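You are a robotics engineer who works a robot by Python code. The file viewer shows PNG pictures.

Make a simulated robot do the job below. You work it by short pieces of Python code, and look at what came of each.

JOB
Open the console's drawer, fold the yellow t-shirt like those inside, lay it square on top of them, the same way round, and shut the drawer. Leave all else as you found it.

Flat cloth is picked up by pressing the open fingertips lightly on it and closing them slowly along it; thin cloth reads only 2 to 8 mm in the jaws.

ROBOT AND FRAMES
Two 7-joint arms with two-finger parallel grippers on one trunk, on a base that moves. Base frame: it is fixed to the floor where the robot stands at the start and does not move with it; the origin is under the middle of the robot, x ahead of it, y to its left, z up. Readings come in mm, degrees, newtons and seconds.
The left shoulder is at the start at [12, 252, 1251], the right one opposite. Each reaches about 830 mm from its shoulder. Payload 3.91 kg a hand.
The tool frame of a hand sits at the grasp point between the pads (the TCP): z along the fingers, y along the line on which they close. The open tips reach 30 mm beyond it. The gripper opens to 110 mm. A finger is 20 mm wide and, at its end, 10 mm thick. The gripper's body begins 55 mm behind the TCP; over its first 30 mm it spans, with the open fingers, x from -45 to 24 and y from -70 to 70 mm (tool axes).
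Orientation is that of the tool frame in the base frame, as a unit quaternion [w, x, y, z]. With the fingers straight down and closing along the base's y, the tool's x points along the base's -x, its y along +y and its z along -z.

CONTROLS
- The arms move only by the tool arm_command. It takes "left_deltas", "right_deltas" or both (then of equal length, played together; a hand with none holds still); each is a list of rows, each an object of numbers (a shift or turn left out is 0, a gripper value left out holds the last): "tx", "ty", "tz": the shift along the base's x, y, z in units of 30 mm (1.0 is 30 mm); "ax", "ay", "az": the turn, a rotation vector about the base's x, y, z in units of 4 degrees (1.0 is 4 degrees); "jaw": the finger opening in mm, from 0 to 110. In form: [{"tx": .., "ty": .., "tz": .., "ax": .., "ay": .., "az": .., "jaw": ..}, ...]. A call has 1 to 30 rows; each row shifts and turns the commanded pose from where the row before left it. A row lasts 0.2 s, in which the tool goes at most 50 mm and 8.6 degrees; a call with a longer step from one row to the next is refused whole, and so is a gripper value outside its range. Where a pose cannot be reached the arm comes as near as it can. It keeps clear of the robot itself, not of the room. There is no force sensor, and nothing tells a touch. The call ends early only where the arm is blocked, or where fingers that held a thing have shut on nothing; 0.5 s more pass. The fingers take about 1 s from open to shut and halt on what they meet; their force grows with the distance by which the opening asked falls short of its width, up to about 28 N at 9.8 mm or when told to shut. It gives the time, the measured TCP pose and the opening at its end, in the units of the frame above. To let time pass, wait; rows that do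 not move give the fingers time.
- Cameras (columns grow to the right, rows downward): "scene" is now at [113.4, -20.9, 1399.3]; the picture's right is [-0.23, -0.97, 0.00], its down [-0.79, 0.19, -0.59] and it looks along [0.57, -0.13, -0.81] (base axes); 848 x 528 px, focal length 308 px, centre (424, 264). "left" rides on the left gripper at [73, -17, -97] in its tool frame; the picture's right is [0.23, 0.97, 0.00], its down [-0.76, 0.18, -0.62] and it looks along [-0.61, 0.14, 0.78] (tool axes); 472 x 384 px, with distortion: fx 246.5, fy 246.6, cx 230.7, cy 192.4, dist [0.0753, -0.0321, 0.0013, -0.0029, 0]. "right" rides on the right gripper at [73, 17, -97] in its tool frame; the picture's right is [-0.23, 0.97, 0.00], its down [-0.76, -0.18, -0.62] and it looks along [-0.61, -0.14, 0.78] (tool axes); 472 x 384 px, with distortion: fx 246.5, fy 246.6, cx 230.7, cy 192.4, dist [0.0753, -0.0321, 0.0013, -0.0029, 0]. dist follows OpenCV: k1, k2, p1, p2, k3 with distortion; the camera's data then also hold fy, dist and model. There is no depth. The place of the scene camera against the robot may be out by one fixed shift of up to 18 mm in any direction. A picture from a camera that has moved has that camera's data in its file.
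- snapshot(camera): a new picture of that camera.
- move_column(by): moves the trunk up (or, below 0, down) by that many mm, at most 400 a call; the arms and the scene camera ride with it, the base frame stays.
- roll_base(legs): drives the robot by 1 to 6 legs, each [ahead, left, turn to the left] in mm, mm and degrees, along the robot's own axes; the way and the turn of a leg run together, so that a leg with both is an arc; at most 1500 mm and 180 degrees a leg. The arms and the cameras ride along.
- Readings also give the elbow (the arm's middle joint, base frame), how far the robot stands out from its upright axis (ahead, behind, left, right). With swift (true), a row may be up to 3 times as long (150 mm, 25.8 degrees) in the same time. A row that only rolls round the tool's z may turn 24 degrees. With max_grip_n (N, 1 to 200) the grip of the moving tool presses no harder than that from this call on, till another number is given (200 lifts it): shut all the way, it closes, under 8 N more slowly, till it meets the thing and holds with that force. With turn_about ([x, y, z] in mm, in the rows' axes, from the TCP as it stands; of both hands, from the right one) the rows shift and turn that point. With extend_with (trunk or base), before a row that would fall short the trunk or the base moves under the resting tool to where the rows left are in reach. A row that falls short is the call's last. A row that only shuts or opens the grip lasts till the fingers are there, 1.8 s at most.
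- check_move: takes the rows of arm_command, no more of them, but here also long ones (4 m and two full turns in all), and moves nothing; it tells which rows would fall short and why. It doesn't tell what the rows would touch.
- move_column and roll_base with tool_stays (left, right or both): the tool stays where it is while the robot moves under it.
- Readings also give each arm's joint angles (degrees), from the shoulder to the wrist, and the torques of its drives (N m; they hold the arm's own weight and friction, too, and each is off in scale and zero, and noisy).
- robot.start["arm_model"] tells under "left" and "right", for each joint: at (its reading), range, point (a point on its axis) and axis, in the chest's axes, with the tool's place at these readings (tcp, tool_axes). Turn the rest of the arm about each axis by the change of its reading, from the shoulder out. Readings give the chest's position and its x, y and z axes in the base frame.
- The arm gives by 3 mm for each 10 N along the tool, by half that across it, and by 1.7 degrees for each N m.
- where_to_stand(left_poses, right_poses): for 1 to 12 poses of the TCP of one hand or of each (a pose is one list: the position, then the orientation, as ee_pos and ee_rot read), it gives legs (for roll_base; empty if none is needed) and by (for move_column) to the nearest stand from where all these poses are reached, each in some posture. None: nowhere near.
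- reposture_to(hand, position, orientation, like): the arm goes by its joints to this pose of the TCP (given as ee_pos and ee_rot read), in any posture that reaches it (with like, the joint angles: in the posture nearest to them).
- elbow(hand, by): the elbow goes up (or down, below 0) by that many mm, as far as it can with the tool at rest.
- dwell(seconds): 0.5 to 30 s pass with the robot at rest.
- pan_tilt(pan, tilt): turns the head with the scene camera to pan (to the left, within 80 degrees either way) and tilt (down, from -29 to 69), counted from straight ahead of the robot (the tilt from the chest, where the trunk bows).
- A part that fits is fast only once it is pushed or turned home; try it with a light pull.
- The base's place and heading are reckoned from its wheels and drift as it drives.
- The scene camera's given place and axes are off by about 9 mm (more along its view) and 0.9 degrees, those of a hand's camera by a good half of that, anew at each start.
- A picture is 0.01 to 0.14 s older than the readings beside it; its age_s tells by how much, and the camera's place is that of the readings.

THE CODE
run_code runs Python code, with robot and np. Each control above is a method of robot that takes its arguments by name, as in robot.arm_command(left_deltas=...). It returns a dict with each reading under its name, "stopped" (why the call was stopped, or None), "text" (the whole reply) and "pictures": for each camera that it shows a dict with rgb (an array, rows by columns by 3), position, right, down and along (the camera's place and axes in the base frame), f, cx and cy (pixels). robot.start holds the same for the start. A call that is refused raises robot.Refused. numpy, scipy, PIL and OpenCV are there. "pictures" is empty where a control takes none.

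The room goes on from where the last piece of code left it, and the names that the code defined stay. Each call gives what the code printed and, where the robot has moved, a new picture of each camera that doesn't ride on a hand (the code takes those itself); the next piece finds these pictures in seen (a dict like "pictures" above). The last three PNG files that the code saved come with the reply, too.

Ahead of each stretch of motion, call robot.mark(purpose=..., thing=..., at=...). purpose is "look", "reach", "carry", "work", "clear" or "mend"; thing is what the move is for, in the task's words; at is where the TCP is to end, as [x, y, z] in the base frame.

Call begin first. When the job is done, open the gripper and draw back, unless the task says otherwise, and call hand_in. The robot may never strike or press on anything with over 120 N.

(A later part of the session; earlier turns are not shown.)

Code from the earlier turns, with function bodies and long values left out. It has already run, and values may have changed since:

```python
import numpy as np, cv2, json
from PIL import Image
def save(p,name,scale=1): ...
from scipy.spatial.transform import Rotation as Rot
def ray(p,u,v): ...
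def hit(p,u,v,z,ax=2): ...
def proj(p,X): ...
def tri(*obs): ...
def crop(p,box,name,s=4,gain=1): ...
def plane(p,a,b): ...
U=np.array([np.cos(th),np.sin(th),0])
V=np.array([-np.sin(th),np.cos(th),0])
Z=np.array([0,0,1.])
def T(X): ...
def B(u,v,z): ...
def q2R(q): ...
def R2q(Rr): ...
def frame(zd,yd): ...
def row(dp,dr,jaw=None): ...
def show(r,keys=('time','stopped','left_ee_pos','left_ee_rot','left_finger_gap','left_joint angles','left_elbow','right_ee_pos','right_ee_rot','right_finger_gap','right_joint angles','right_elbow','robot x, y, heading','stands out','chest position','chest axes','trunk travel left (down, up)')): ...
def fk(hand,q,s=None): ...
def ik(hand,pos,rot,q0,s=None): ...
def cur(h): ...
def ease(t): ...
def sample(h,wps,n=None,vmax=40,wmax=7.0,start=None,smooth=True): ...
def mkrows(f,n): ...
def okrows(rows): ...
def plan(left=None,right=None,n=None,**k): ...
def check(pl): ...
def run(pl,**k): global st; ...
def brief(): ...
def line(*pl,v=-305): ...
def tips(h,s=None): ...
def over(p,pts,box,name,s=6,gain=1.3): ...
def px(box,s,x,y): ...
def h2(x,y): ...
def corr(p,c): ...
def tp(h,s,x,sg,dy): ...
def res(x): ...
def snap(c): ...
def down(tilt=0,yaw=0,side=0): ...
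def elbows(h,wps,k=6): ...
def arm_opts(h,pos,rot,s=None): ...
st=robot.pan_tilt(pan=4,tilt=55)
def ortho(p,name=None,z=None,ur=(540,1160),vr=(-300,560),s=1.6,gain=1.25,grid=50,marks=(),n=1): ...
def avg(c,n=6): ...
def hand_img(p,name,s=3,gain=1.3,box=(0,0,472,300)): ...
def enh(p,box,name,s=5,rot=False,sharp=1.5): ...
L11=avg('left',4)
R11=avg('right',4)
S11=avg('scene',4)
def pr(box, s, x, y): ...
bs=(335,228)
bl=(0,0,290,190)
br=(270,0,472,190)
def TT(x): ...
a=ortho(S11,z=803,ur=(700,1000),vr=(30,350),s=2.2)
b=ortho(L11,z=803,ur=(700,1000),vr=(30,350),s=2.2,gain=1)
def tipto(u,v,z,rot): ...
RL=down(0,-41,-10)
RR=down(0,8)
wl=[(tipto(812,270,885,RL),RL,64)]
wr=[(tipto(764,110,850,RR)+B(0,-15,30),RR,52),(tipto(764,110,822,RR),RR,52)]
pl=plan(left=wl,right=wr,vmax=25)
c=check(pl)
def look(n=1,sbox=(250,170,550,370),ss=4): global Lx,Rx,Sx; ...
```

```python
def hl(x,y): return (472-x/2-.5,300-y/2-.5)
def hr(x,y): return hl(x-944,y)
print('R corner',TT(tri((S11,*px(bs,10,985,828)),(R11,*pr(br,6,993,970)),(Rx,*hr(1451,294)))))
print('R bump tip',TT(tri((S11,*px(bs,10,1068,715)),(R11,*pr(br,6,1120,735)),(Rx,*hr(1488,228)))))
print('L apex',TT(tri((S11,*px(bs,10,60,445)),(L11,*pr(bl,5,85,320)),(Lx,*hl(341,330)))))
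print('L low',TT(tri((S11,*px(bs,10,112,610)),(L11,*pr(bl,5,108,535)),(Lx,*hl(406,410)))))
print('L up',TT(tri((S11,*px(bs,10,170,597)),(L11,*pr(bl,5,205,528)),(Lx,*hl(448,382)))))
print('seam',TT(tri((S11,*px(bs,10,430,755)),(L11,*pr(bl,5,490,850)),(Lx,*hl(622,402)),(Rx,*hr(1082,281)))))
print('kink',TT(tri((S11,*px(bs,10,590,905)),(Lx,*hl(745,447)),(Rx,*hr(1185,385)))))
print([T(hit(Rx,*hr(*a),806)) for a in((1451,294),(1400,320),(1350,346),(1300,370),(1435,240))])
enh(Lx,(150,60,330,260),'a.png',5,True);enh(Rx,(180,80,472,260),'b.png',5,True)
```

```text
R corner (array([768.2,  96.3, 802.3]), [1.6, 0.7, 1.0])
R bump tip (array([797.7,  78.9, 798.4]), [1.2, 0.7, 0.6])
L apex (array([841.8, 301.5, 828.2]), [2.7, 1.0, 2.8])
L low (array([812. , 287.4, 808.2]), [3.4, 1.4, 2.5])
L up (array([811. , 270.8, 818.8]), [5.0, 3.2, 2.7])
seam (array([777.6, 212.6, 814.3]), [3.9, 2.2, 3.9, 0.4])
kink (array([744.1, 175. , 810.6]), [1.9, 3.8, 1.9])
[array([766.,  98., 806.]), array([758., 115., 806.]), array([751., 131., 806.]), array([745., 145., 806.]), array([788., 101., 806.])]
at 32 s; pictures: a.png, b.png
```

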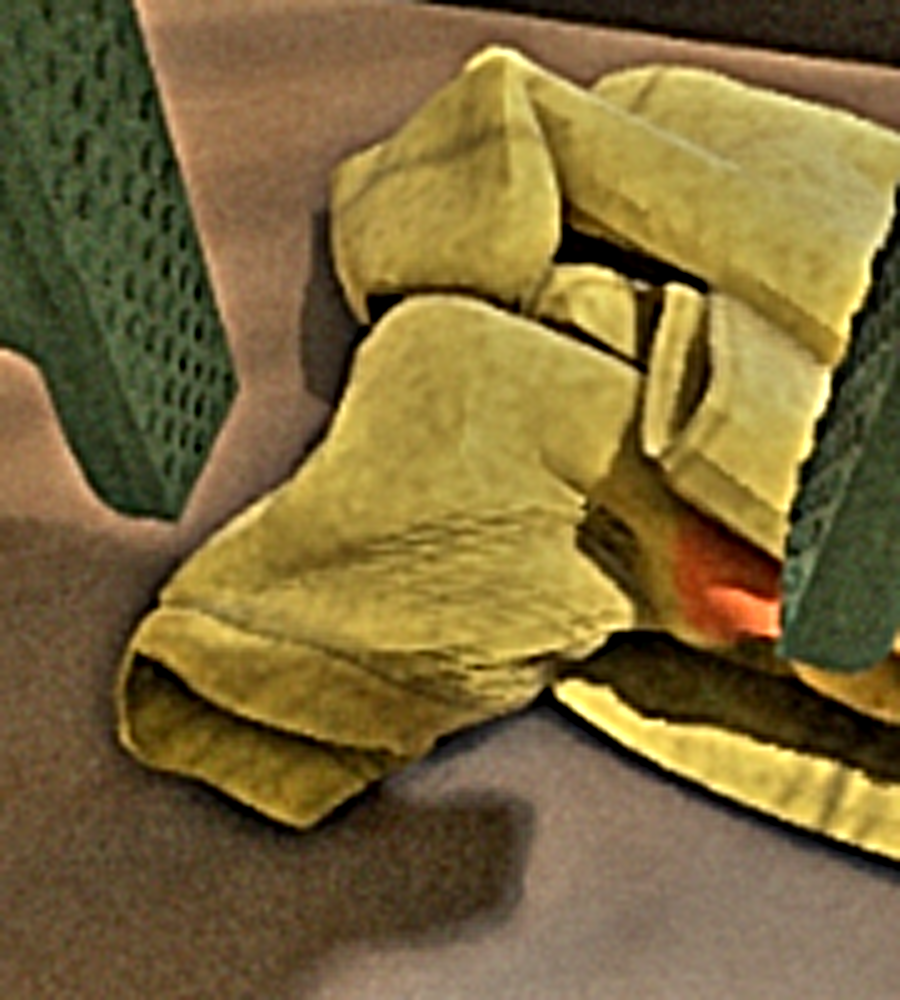

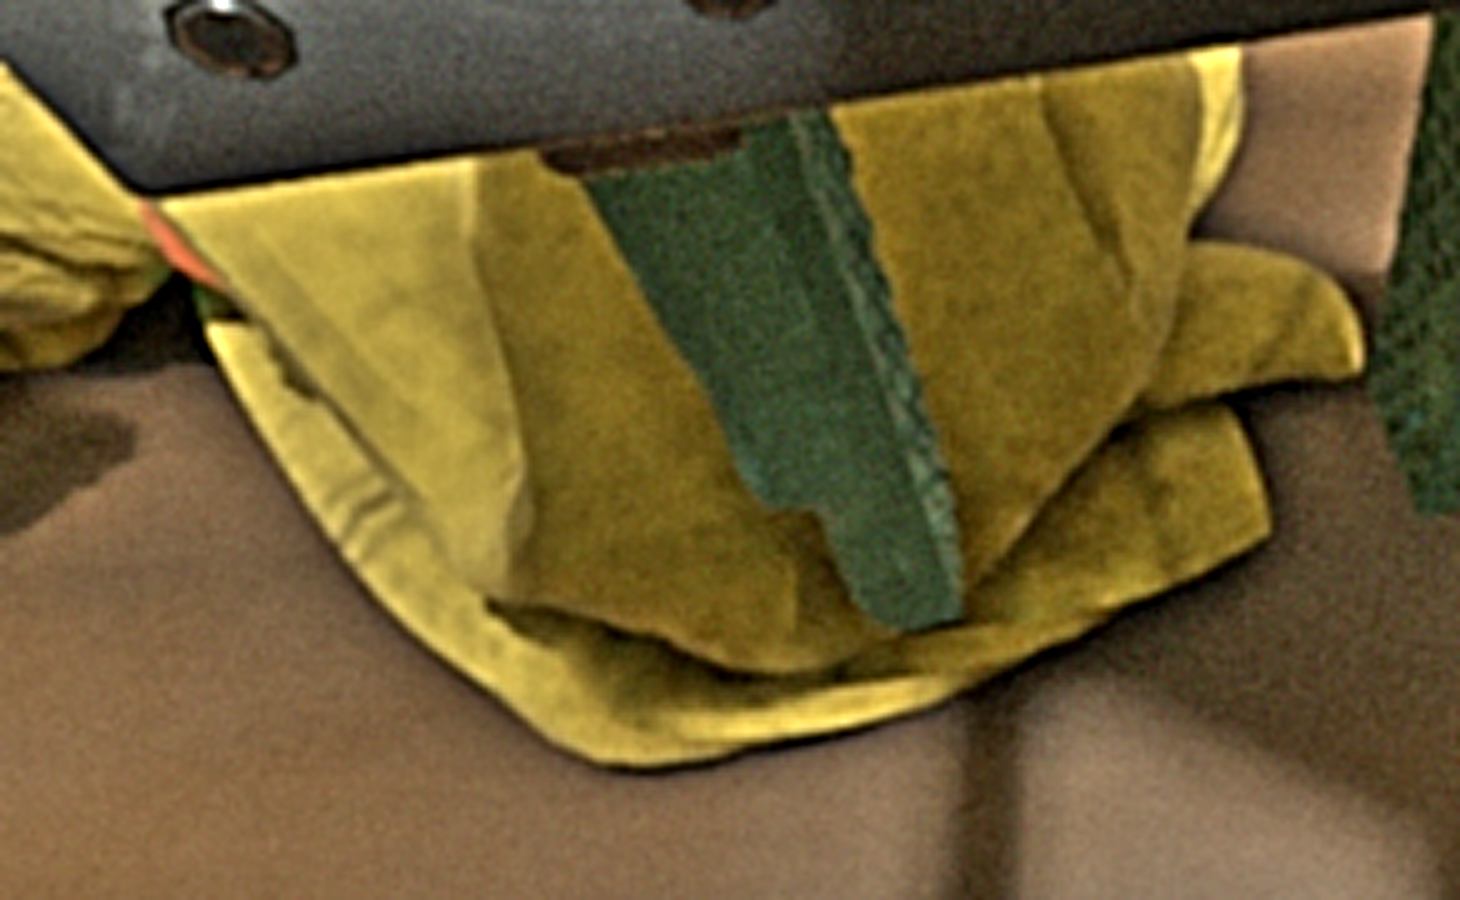

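```python
RL=down(0,-52,-8);RR=down(0,10)
wl=[(tipto(830,277,850,RL),RL,66),(tipto(832,276,806,RL),RL,66)];wr=[(tipto(766,103,812,RR),RR,46),(tipto(766,103,800,RR),RR,46)]
pl=plan(left=wl,right=wr,vmax=14);c=check(pl);print(c)
if c[1].startswith('every'): run(pl);brief()
print('aim',T(wl[-1][0]),T(wr[-1][0]))
look()
```

```text
(7, 'every row is in reach')
t 33.5 stopped None chest [ 338.   92. 1255.] base [320.1, 165.2, 11.9]
left [830.6 280.  837.1] z [-0.   -0.14 -0.99] y [ 0.78  0.61 -0.09] gap 64.8 elb [ 633.  509. 1146.] q [79.0, 35.5, -98.3, 82.1, 80.9, -62.1, -2.5] tq [16.09, -0.93, 6.66, 3.61, 0.34, 0.3, -0.1]
right [766.3 103.4 835.1] z [ 0.  0. -1.] y [-0.17  0.99  0.  ] gap 46.6 elb [ 594. -152. 1018.] q [52.9, 2.8, -64.1, 76.9, 39.6, -95.4, 49.7] tq [10.9, -2.25, 2.1, 3.04, 0.21, -0.05, 0.09]
aim [832. 280. 836.] [766. 103. 830.]
at 34 s; pictures: scene, hands.png, scene.png
```

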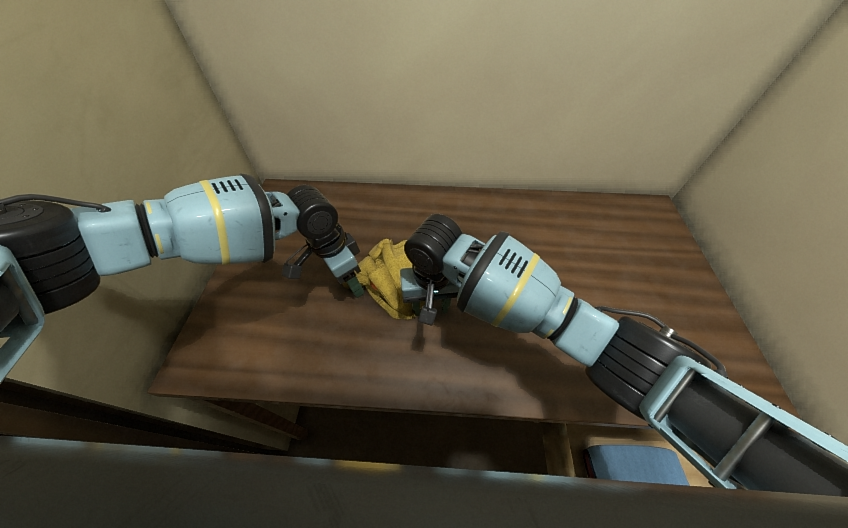

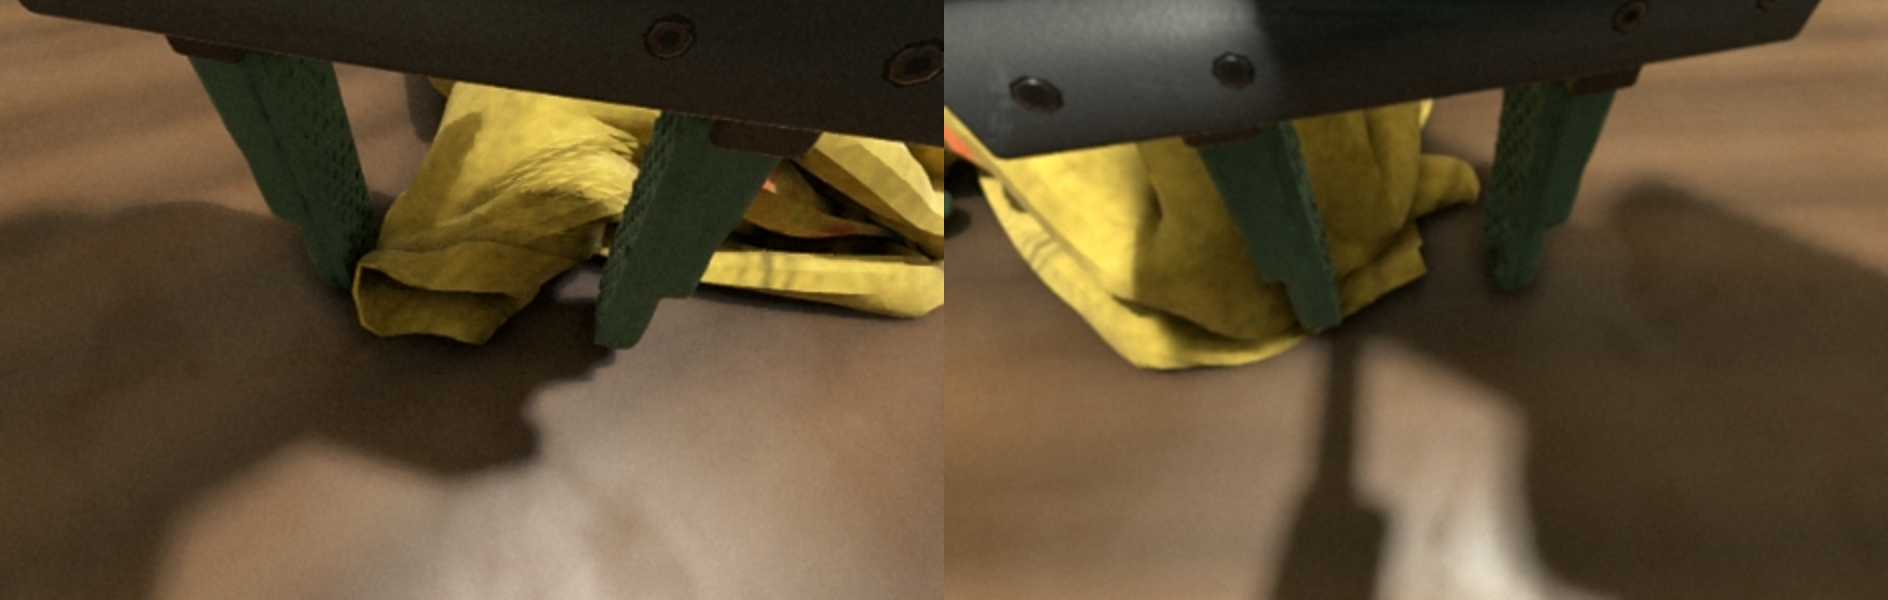

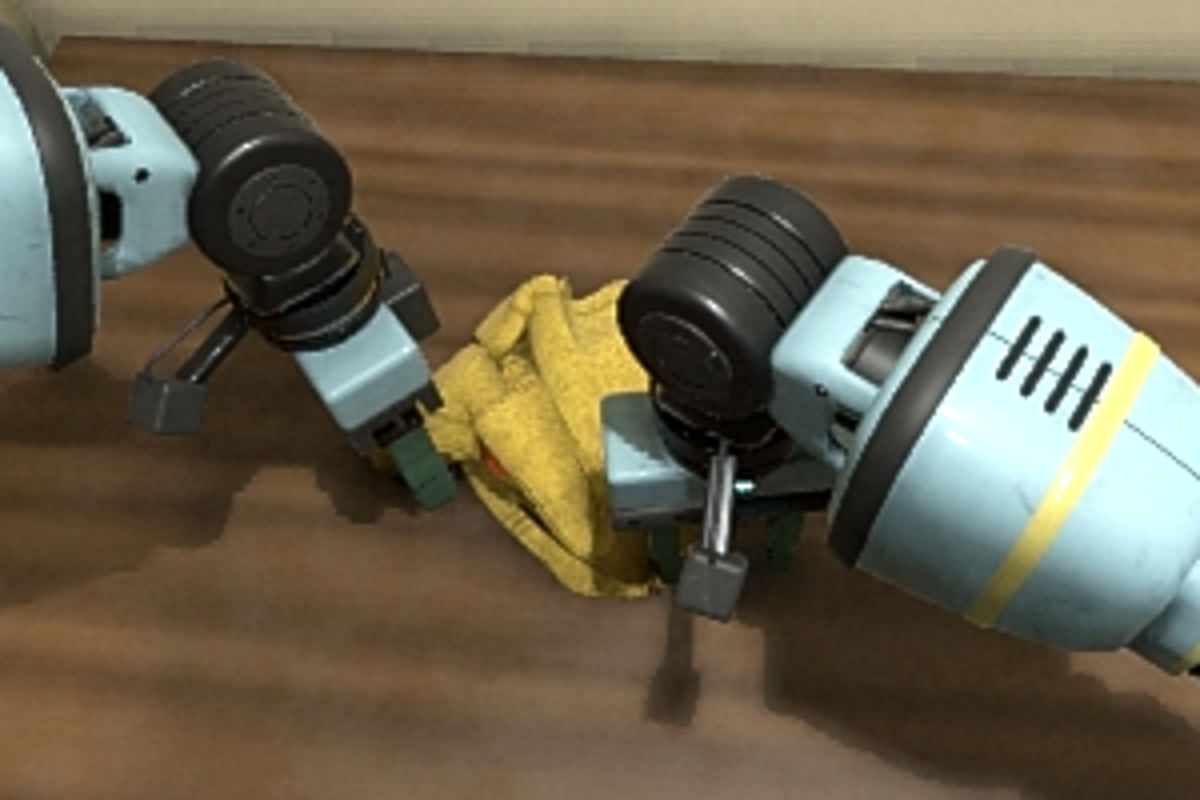

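```python
def closing(g0,n,dp=np.zeros(3),g1=0):
    return [row(dp/n,Rot.identity(),g0+(g1-g0)*(i+1)/n) for i in range(n)]
robot.mark(purpose='work',thing="yellow t-shirt (pinch both sleeves)",at=st['right_ee_pos'])
run({'left_deltas':closing(65,8)+[dict(jaw=0)],'right_deltas':closing(46,8,1.0*Z)+[dict(jaw=0)]});brief();look()
```

```text
t 47.0 stopped None chest [ 339.   93. 1254.] base [320.1, 165.2, 11.9]
left [831.9 280.3 836.1] z [-0.   -0.14 -0.99] y [ 0.78  0.62 -0.09] gap 5.0 elb [ 633.  509. 1145.] q [78.8, 35.6, -98.0, 82.0, 81.0, -62.0, -2.6] tq [17.98, -0.41, 8.03, 3.33, 0.28, 0.04, -0.12]
right [766.5 105.2 835. ] z [ 0.  0. -1.] y [-0.17  0.99  0.  ] gap 1.9 elb [ 594. -152. 1017.] q [52.9, 2.7, -64.2, 77.1, 39.4, -95.4, 49.7] tq [12.86, -0.47, 2.39, 2.65, -0.37, -0.38, 0.26]
at 49 s; pictures: scene, hands.png, scene.png
```

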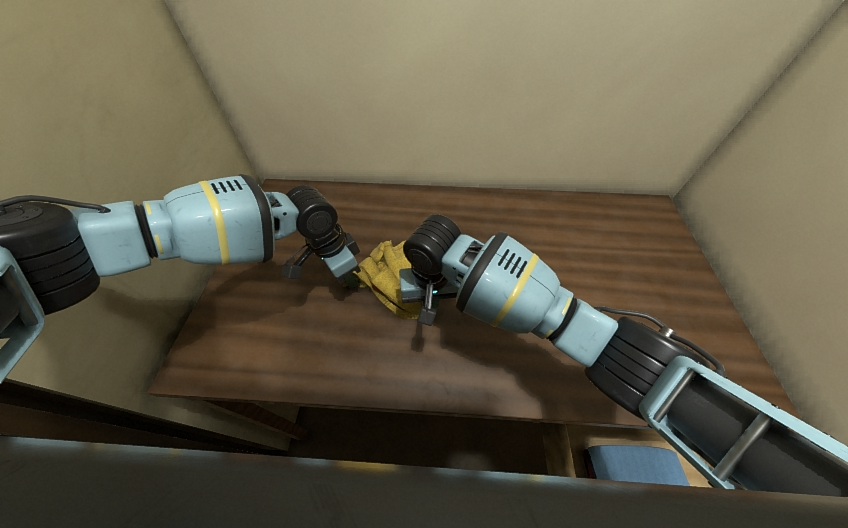

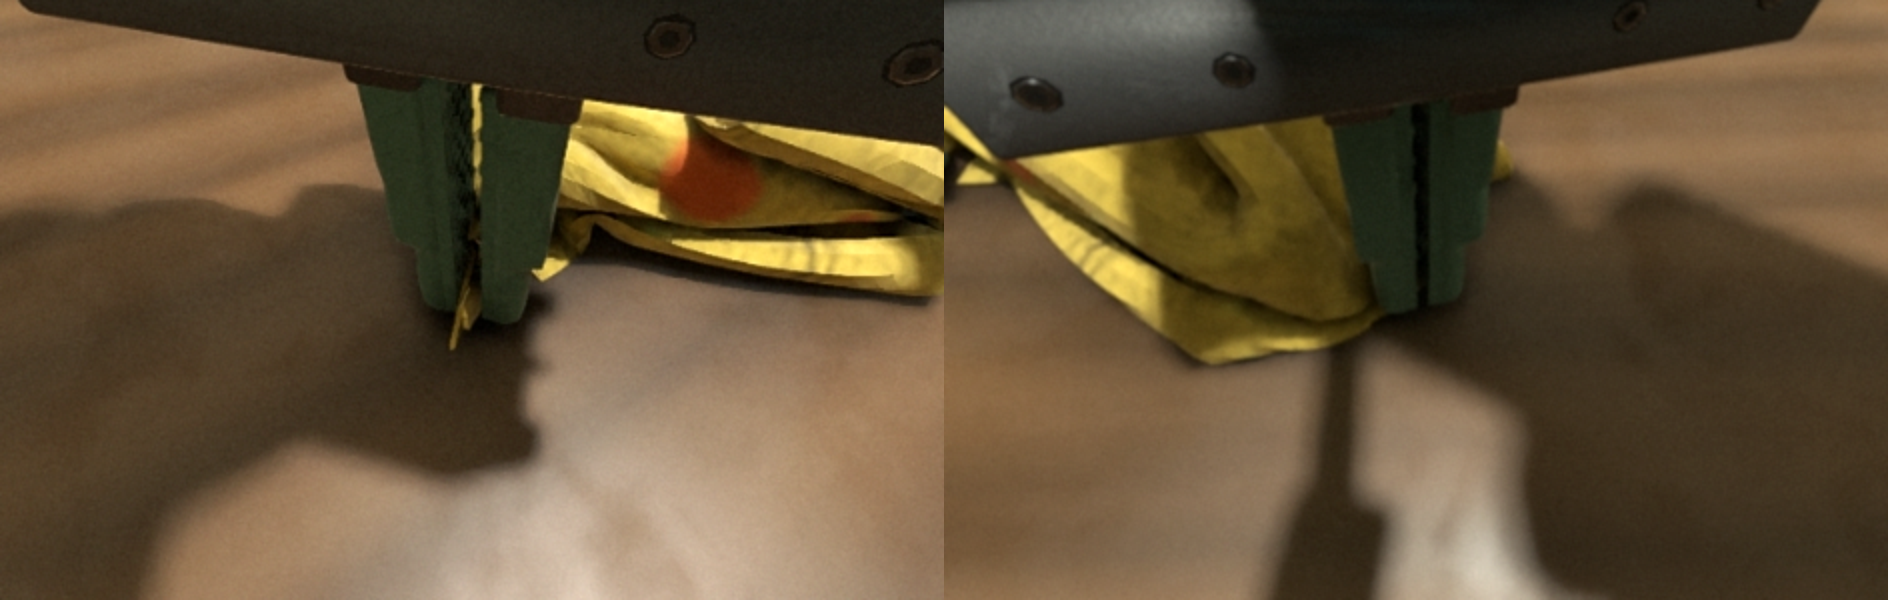

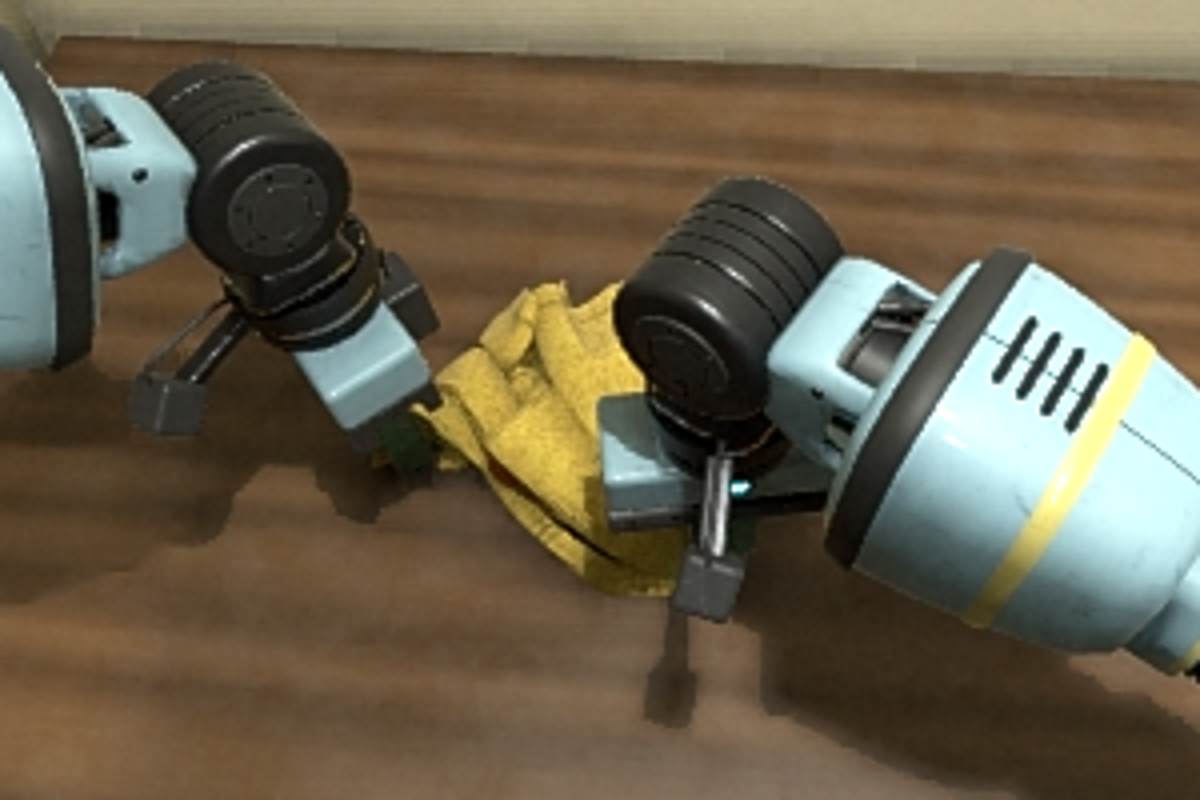

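```python
def W(u,v,z,rot,j=None): return (tipto(u,v,z,rot),rot,j)
for tl in (35,55):
  wl=[W(825,262,880,down(10,-52,-8)),W(790,200,1020,down(tl,-60,-10))];wr=[W(768,70,880,down(10,10,0)),W(780,-90,1020,down(tl,10,10))]
  print(tl,check(plan(left=wl,right=wr)))
  wl2=wl+[W(800,270,1270,down(85,-70,-10))];wr2=wr+[W(800,-200,1270,down(85,10,10))]
  print(tl,check(plan(left=wl2,right=wr2)));elbows('left',wl2,5);elbows('right',wr2,5)
```

```text
35 (9, 'every row is in reach')
35 (16, 'left hand would fall short: row 12, 13, 14, 15, 16 (row 12: joint 4 at its end (1 is at the shoulder); short by 10.0 mm and 2.0 degrees; the last pose is in reach with the trunk moved by -350.0 mm; with extend_with the robot looks for a place from which the rows are in reach)\nright hand would fall short: row 11, 12, 13, 14, 15, 16 (row 11: joint 4 at its end (1 is at the shoulder); short by 14.0 mm and 3.0 degrees; the last pose is in reach with the trunk moved by -150.0 mm; with extend_with the robot looks for a place from which the rows are in reach)')
   left [832. 280. 836.] [ 79.  36. -98.  82.  81. -62.  -3.] 0.0 elb [ 633.  510. 1145.]
   left [812. 256. 936.] [ 86.  43. -97. 107.  64. -65.  19.] 0.0 elb [ 621.  546. 1188.]
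   left [ 776.  207. 1026.] [ 92.  41. -94. 127.  48. -77.  36.] 0.0 elb [ 633.  537. 1213.]
   left [ 766.  207. 1111.] [ 99.  41. -93. 138.  37. -90.  42.] 0.0 elb [ 638.  534. 1246.]
   left [ 762.  224. 1194.] [106.  41. -92. 144.  29. -99.  40.] 4.0 elb [ 635.  536. 1279.]
   left [ 770.  270. 1273.] [105.  48. -84. 144.  16. -98.  28.] 21.7 elb [ 609.  568. 1277.]
   right [767. 105. 835.] [ 53.   3. -64.  77.  39. -95.  50.] 0.0 elb [ 594. -151. 1017.]
   right [762.  49. 934.] [  54.   15.  -61.  106.   36. -104.   57.] 0.0 elb [ 595. -225. 1028.]
   right [ 762.  -51. 1004.] [  51.   34.  -51.  127.   36. -100.   56.] 0.0 elb [ 559. -330. 1048.]
   right [ 764. -121. 1083.] [ 49.  49. -41. 140.  35. -91.  56.] 0.0 elb [ 517. -399. 1084.]
   right [ 766. -171. 1173.] [ 46.  56. -27. 144.  30. -84.  53.] 13.6 elb [ 490. -430. 1108.]
   right [ 770. -200. 1273.] [ 50.  61. -21. 144.  23. -74.  56.] 21.7 elb [ 481. -448. 1139.]
55 (10, 'every row is in reach')
55 (17, 'left hand would fall short: row 13, 14, 15, 16, 17 (row 13: joint 4 at its end (1 is at the shoulder); short by 22.0 mm and 3.0 degrees; the last pose is in reach with the trunk moved by -350.0 mm; with extend_with the robot looks for a place from which the rows are in reach)\nright hand would fall short: row 11, 12, 13, 14, 15, 16, 17 (row 11: joint 4 at its end (1 is at the shoulder); short by 20.0 mm and 3.0 degrees; the last pose is in reach with the trunk moved by -150.0 mm; with extend_with the robot looks for a place from which the rows are in reach)')
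   left [832. 280. 836.] [ 79.  36. -98.  82.  81. -62.  -3.] 0.0 elb [ 633.  510. 1145.]
   left [811. 256. 934.] [ 86.  44. -97. 109.  61. -65.  21.] 0.0 elb [ 619.  548. 1185.]
   left [782. 219. 985.] [ 85.  42. -97. 126.  33. -76.  41.] 0.0 elb [ 623.  543. 1181.]
   left [ 765.  203. 1046.] [ 86.  39. -99. 137.  13. -91.  47.] 0.0 elb [ 634.  527. 1182.]
   left [ 762.  223. 1145.] [  95.   40.  -96.  144.   10. -101.   42.] 4.0 elb [ 638.  532. 1226.]
   left [ 770.  270. 1273.] [103.  48. -82. 144.  16. -99.  27.] 21.7 elb [ 610.  568. 1271.]
   right [767. 105. 835.] [ 53.   3. -64.  77.  39. -95.  50.] 0.0 elb [ 594. -151. 1017.]
   right [761.  49. 933.] [  54.   16.  -62.  107.   33. -103.   58.] 0.0 elb [ 592. -227. 1026.]
   right [756. -30. 986.] [ 50.  33. -60. 129.  21. -96.  61.] 0.0 elb [ 552. -323. 1037.]
   right [ 756. -101. 1048.] [ 44.  50. -55. 142.   8. -83.  66.] 0.0 elb [ 498. -401. 1070.]
   right [ 761. -156. 1147.] [ 39.  54. -32. 144.  12. -77.  57.] 25.4 elb [ 476. -420. 1080.]
   right [ 770. -200. 1273.] [ 51.  63. -23. 144.  23. -73.  58.] 21.7 elb [ 478. -453. 1149.]
at 54 s; pictures: scene
```

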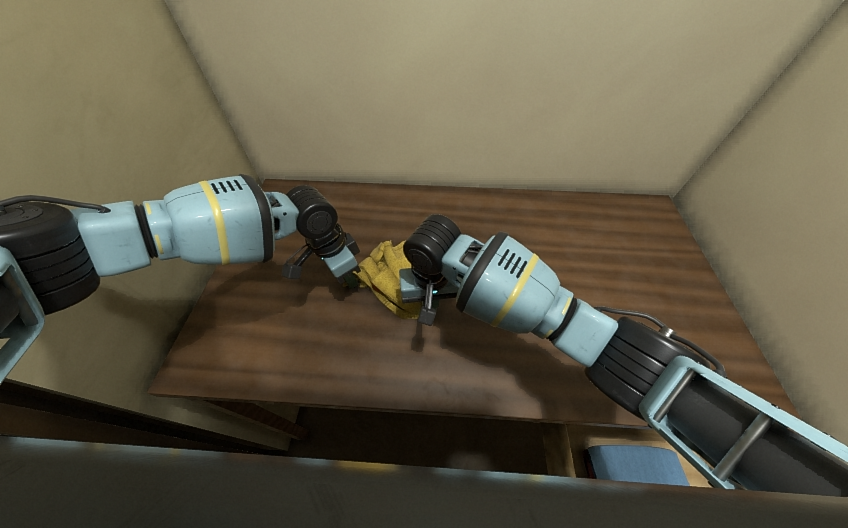

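```python
wl=[W(835,268,870,down(8,-52,-8)),W(850,215,1030,down(35,-60,-10))];wr=[W(778,80,870,down(8,10,0)),W(845,-60,1030,down(35,10,10))]
pl=plan(left=wl,right=wr,vmax=28);c=check(pl);print(c)
robot.mark(purpose='work',thing="yellow t-shirt (lift and spread)",at=list(wr[-1][0]))
if c[1].startswith('every'): run(pl);brief()
look(sbox=(250,120,600,380))
```

```text
(12, 'every row is in reach')
t 61.4 stopped None chest [ 340.   93. 1255.] base [320.1, 165.2, 11.9]
left [ 832.   218.9 1054.4] z [ 0.57 -0.14 -0.81] y [0.71 0.58 0.4 ] gap 4.8 elb [ 634.  540. 1232.] q [96.0, 41.8, -93.7, 119.3, 50.5, -72.2, 28.5] tq [15.84, 0.53, 9.2, 1.65, -0.38, -0.28, -0.19]
right [ 827.6  -66.1 1050.8] z [ 0.57  0.14 -0.81] y [-0.14  0.99  0.07] gap 1.9 elb [ 577. -332. 1070.] q [56.7, 34.1, -46.8, 120.0, 37.3, -93.6, 50.3] tq [15.49, 5.67, 6.5, 3.15, -0.78, 0.04, 0.23]
at 63 s; pictures: scene, hands.png, scene.png
```

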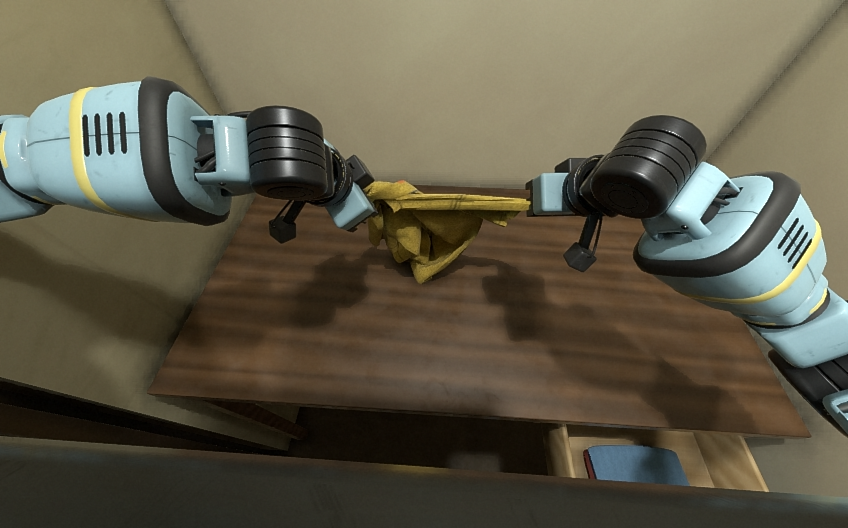

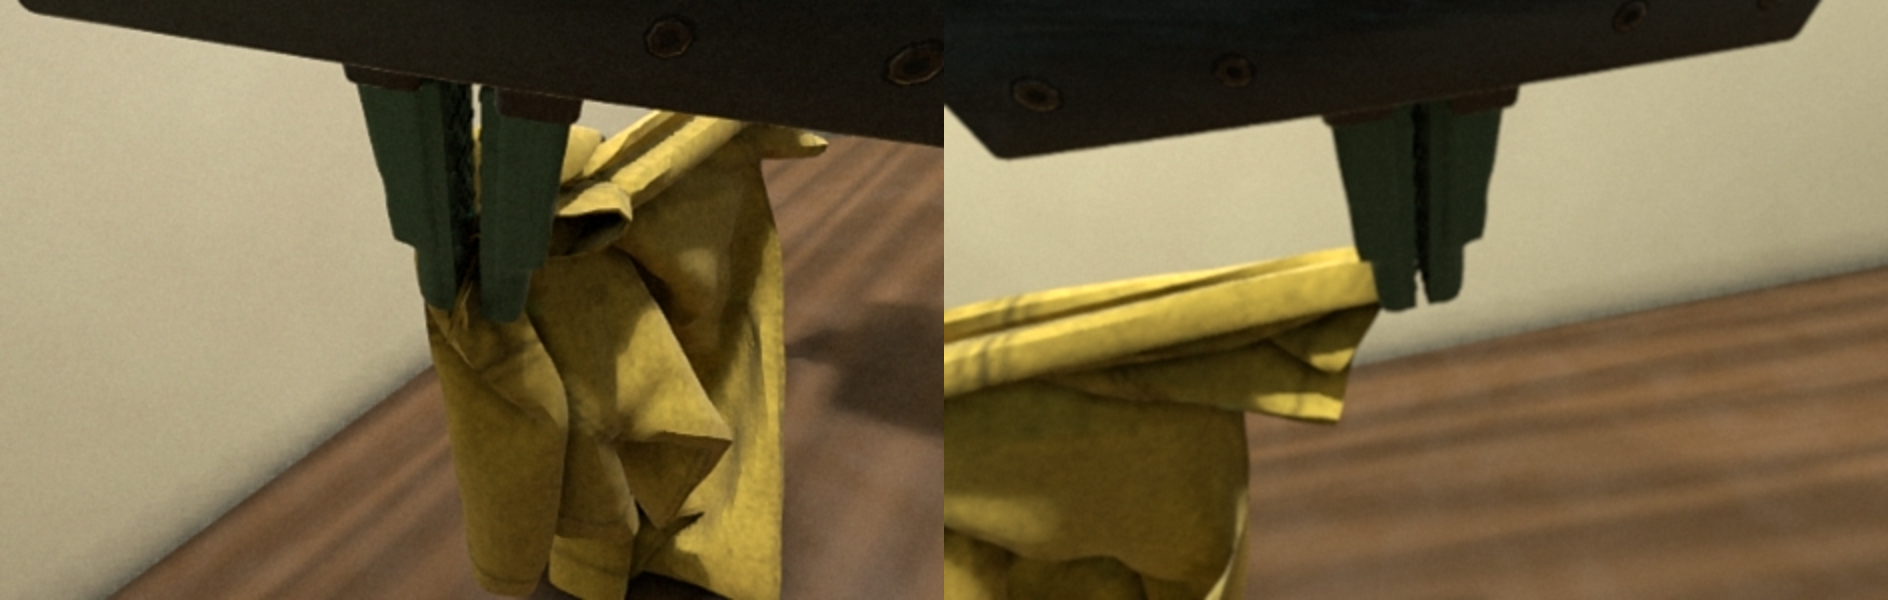

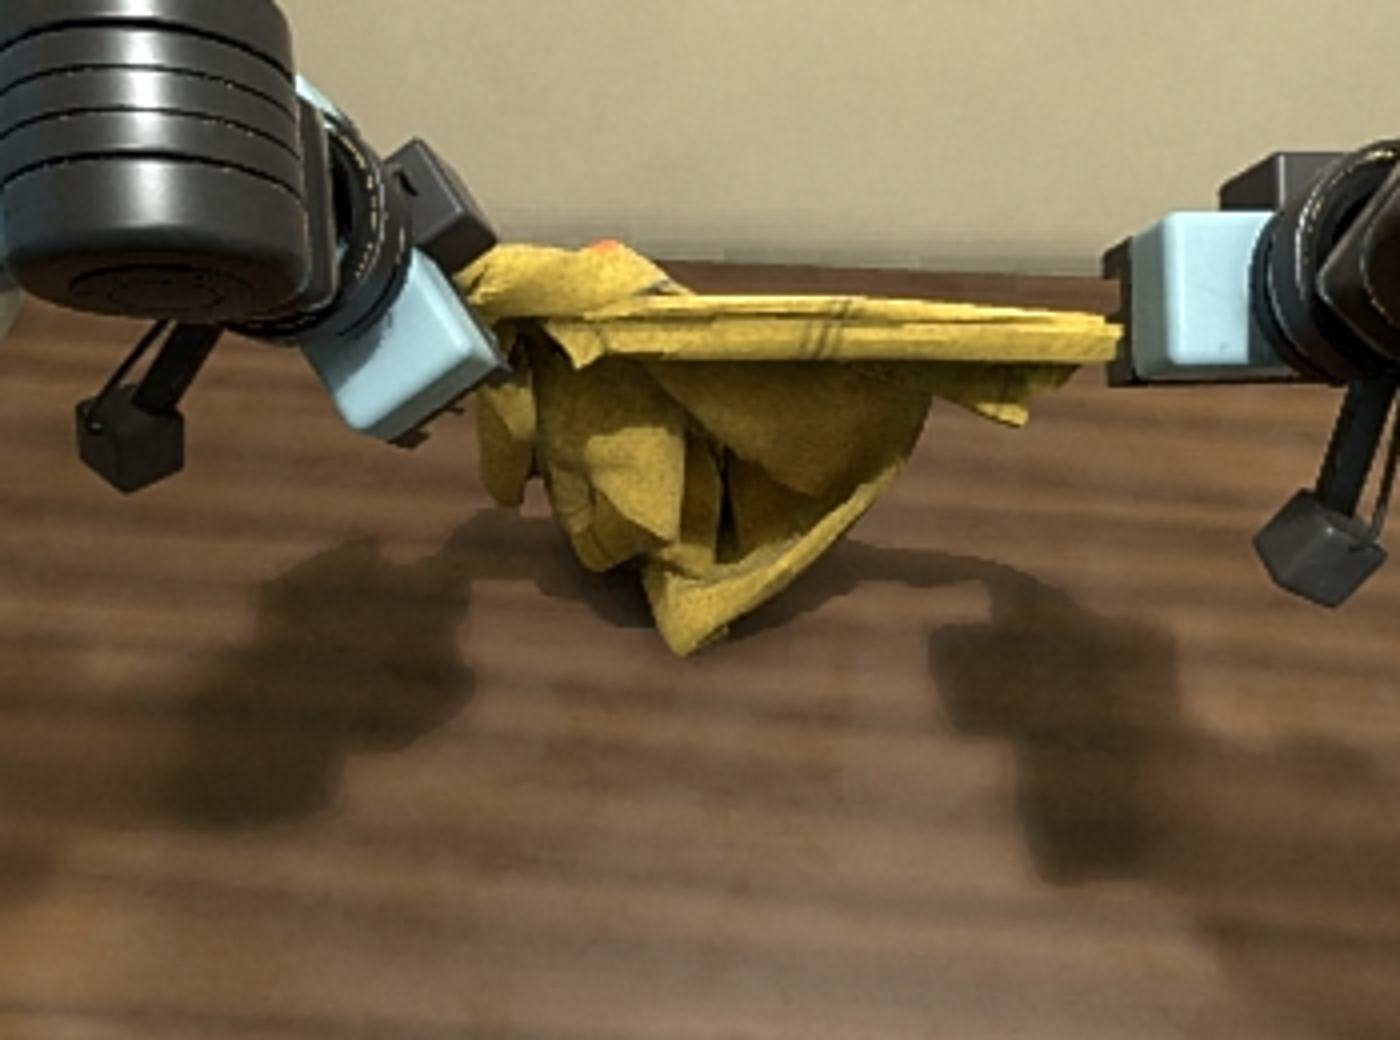

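```python
def tipof(h):
    p,r=cur(h);X=p+r.apply([0,0,30]);return np.array([X@U,X@V,X[2]])
wl=[W(880,195,1140,down(50,-60,-10)),W(890,185,1255,down(65,-60,-10))];wr=[W(875,-72,1140,down(50,10,10)),W(885,-80,1255,down(65,10,10))]
pl=plan(left=wl,right=wr,vmax=28);c=check(pl);print(c)
robot.mark(purpose='work',thing="yellow t-shirt (lift and spread)",at=list(wr[-1][0]))
if c[1].startswith('every'): run(pl);brief()
look(sbox=(230,20,630,340))
```

```text
(9, 'every row is in reach')
t 65.2 stopped None chest [ 340.   93. 1254.] base [320.1, 165.2, 11.9]
left [ 862.6  187.3 1267.1] z [ 0.91 -0.07 -0.41] y [0.36 0.62 0.69] gap 4.8 elb [ 649.  505. 1317.] q [112.5, 34.8, -86.4, 120.8, 39.5, -85.5, 34.1] tq [17.03, -1.03, 8.95, 0.38, -0.95, -0.33, -0.09]
right [ 857.5  -82.4 1267.8] z [ 0.91  0.07 -0.42] y [-0.07  1.    0.01] gap 1.9 elb [ 627. -329. 1153.] q [75.7, 33.0, -42.1, 125.1, 27.8, -97.2, 51.1] tq [15.94, 3.52, 5.59, 0.59, -1.09, 0.3, 0.27]
at 66 s; pictures: scene, hands.png, scene.png
```

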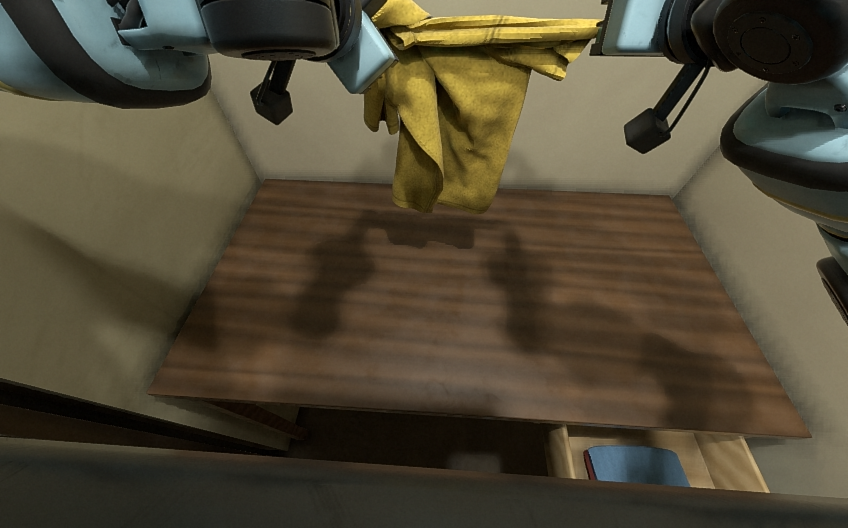

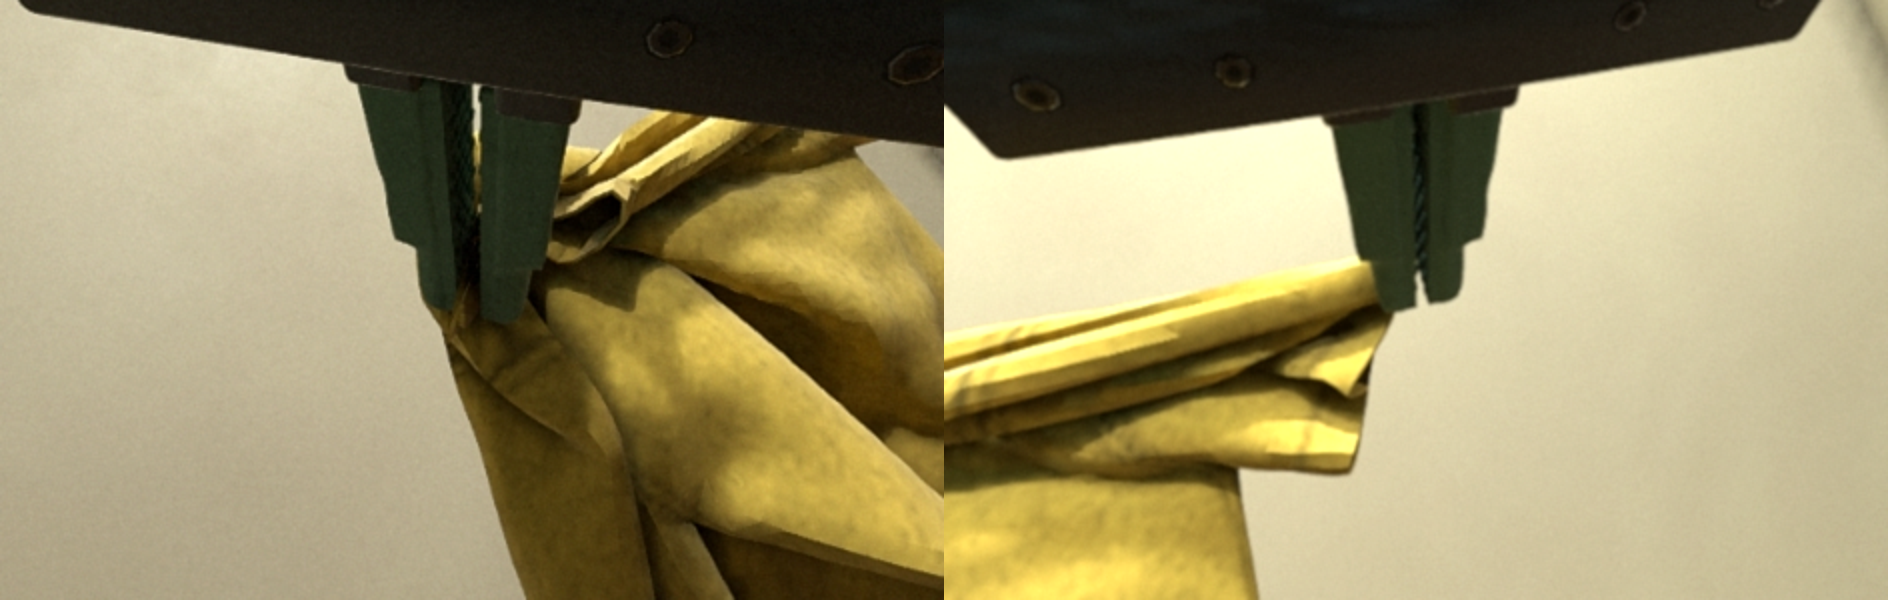

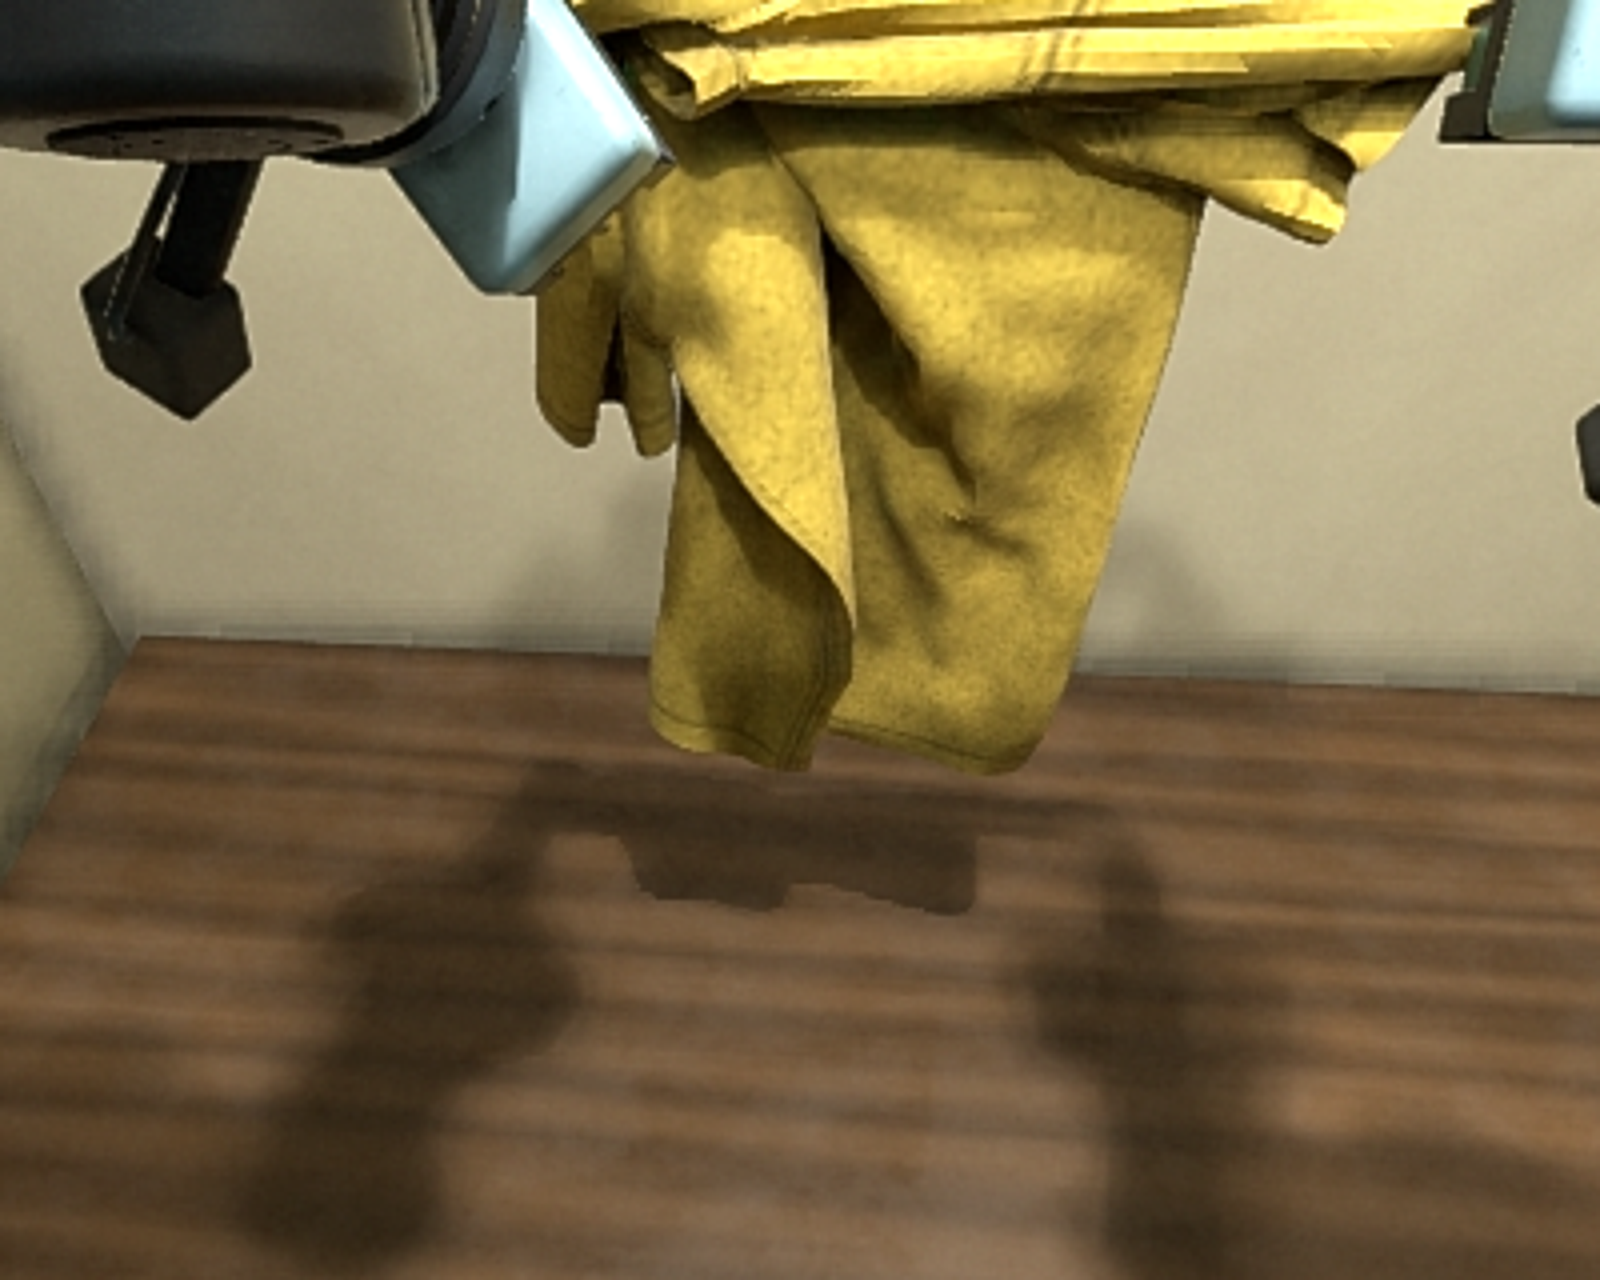

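```python
def hitu(p,x,y,u):
    o,d=ray(p,x,y);return T(o+d*(u-o@U)/(d@U))
def front(p,name,u=885,vr=(-150,300),zr=(800,1330),s=2.2,gain=1.2):
    H_=int((zr[1]-zr[0])*s);W_=int((vr[1]-vr[0])*s)
    zz=zr[1]-np.arange(H_)/s;vv=vr[1]-np.arange(W_)/s
    X=zz[:,None,None]*Z+vv[None,:,None]*V+u*U
    uv=proj(p,X.reshape(-1,3)).reshape(H_,W_,2).astype(np.float32)
    im=np.clip(cv2.remap(p['rgb'].astype(np.float32),uv[...,0],uv[...,1],cv2.INTER_CUBIC)*gain,0,255).astype(np.uint8).copy()
    for z in range(int(np.ceil(zr[0]/50)*50),zr[1],50):
        y=int((zr[1]-z)*s);cv2.putText(im,str(z),(2,y+4),0,0.45,(255,255,255),1)
        for v in range(int(np.ceil(vr[0]/50)*50),vr[1],50): cv2.drawMarker(im,(int((vr[1]-v)*s),y),(0,200,255),cv2.MARKER_CROSS,5,1)
    for v in range(int(np.ceil(vr[0]/50)*50),vr[1],50): cv2.putText(im,str(v),(int((vr[1]-v)*s)-14,12),0,0.45,(255,255,255),1)
    Image.fromarray(im).save(name)
front(Sx,'a.png');enh(Sx,(340,0,620,150),'b.png',6,sharp=.7);enh(Lx,(0,0,330,260),'c.png',4,True,.7)
print(tipof('left'),tipof('right'))
```

```text
[ 889.89346922  185.2122894  1254.73961255] [ 884.67376867  -80.34165003 1255.33228169]
at 66 s; pictures: a.png, b.png, c.png
```

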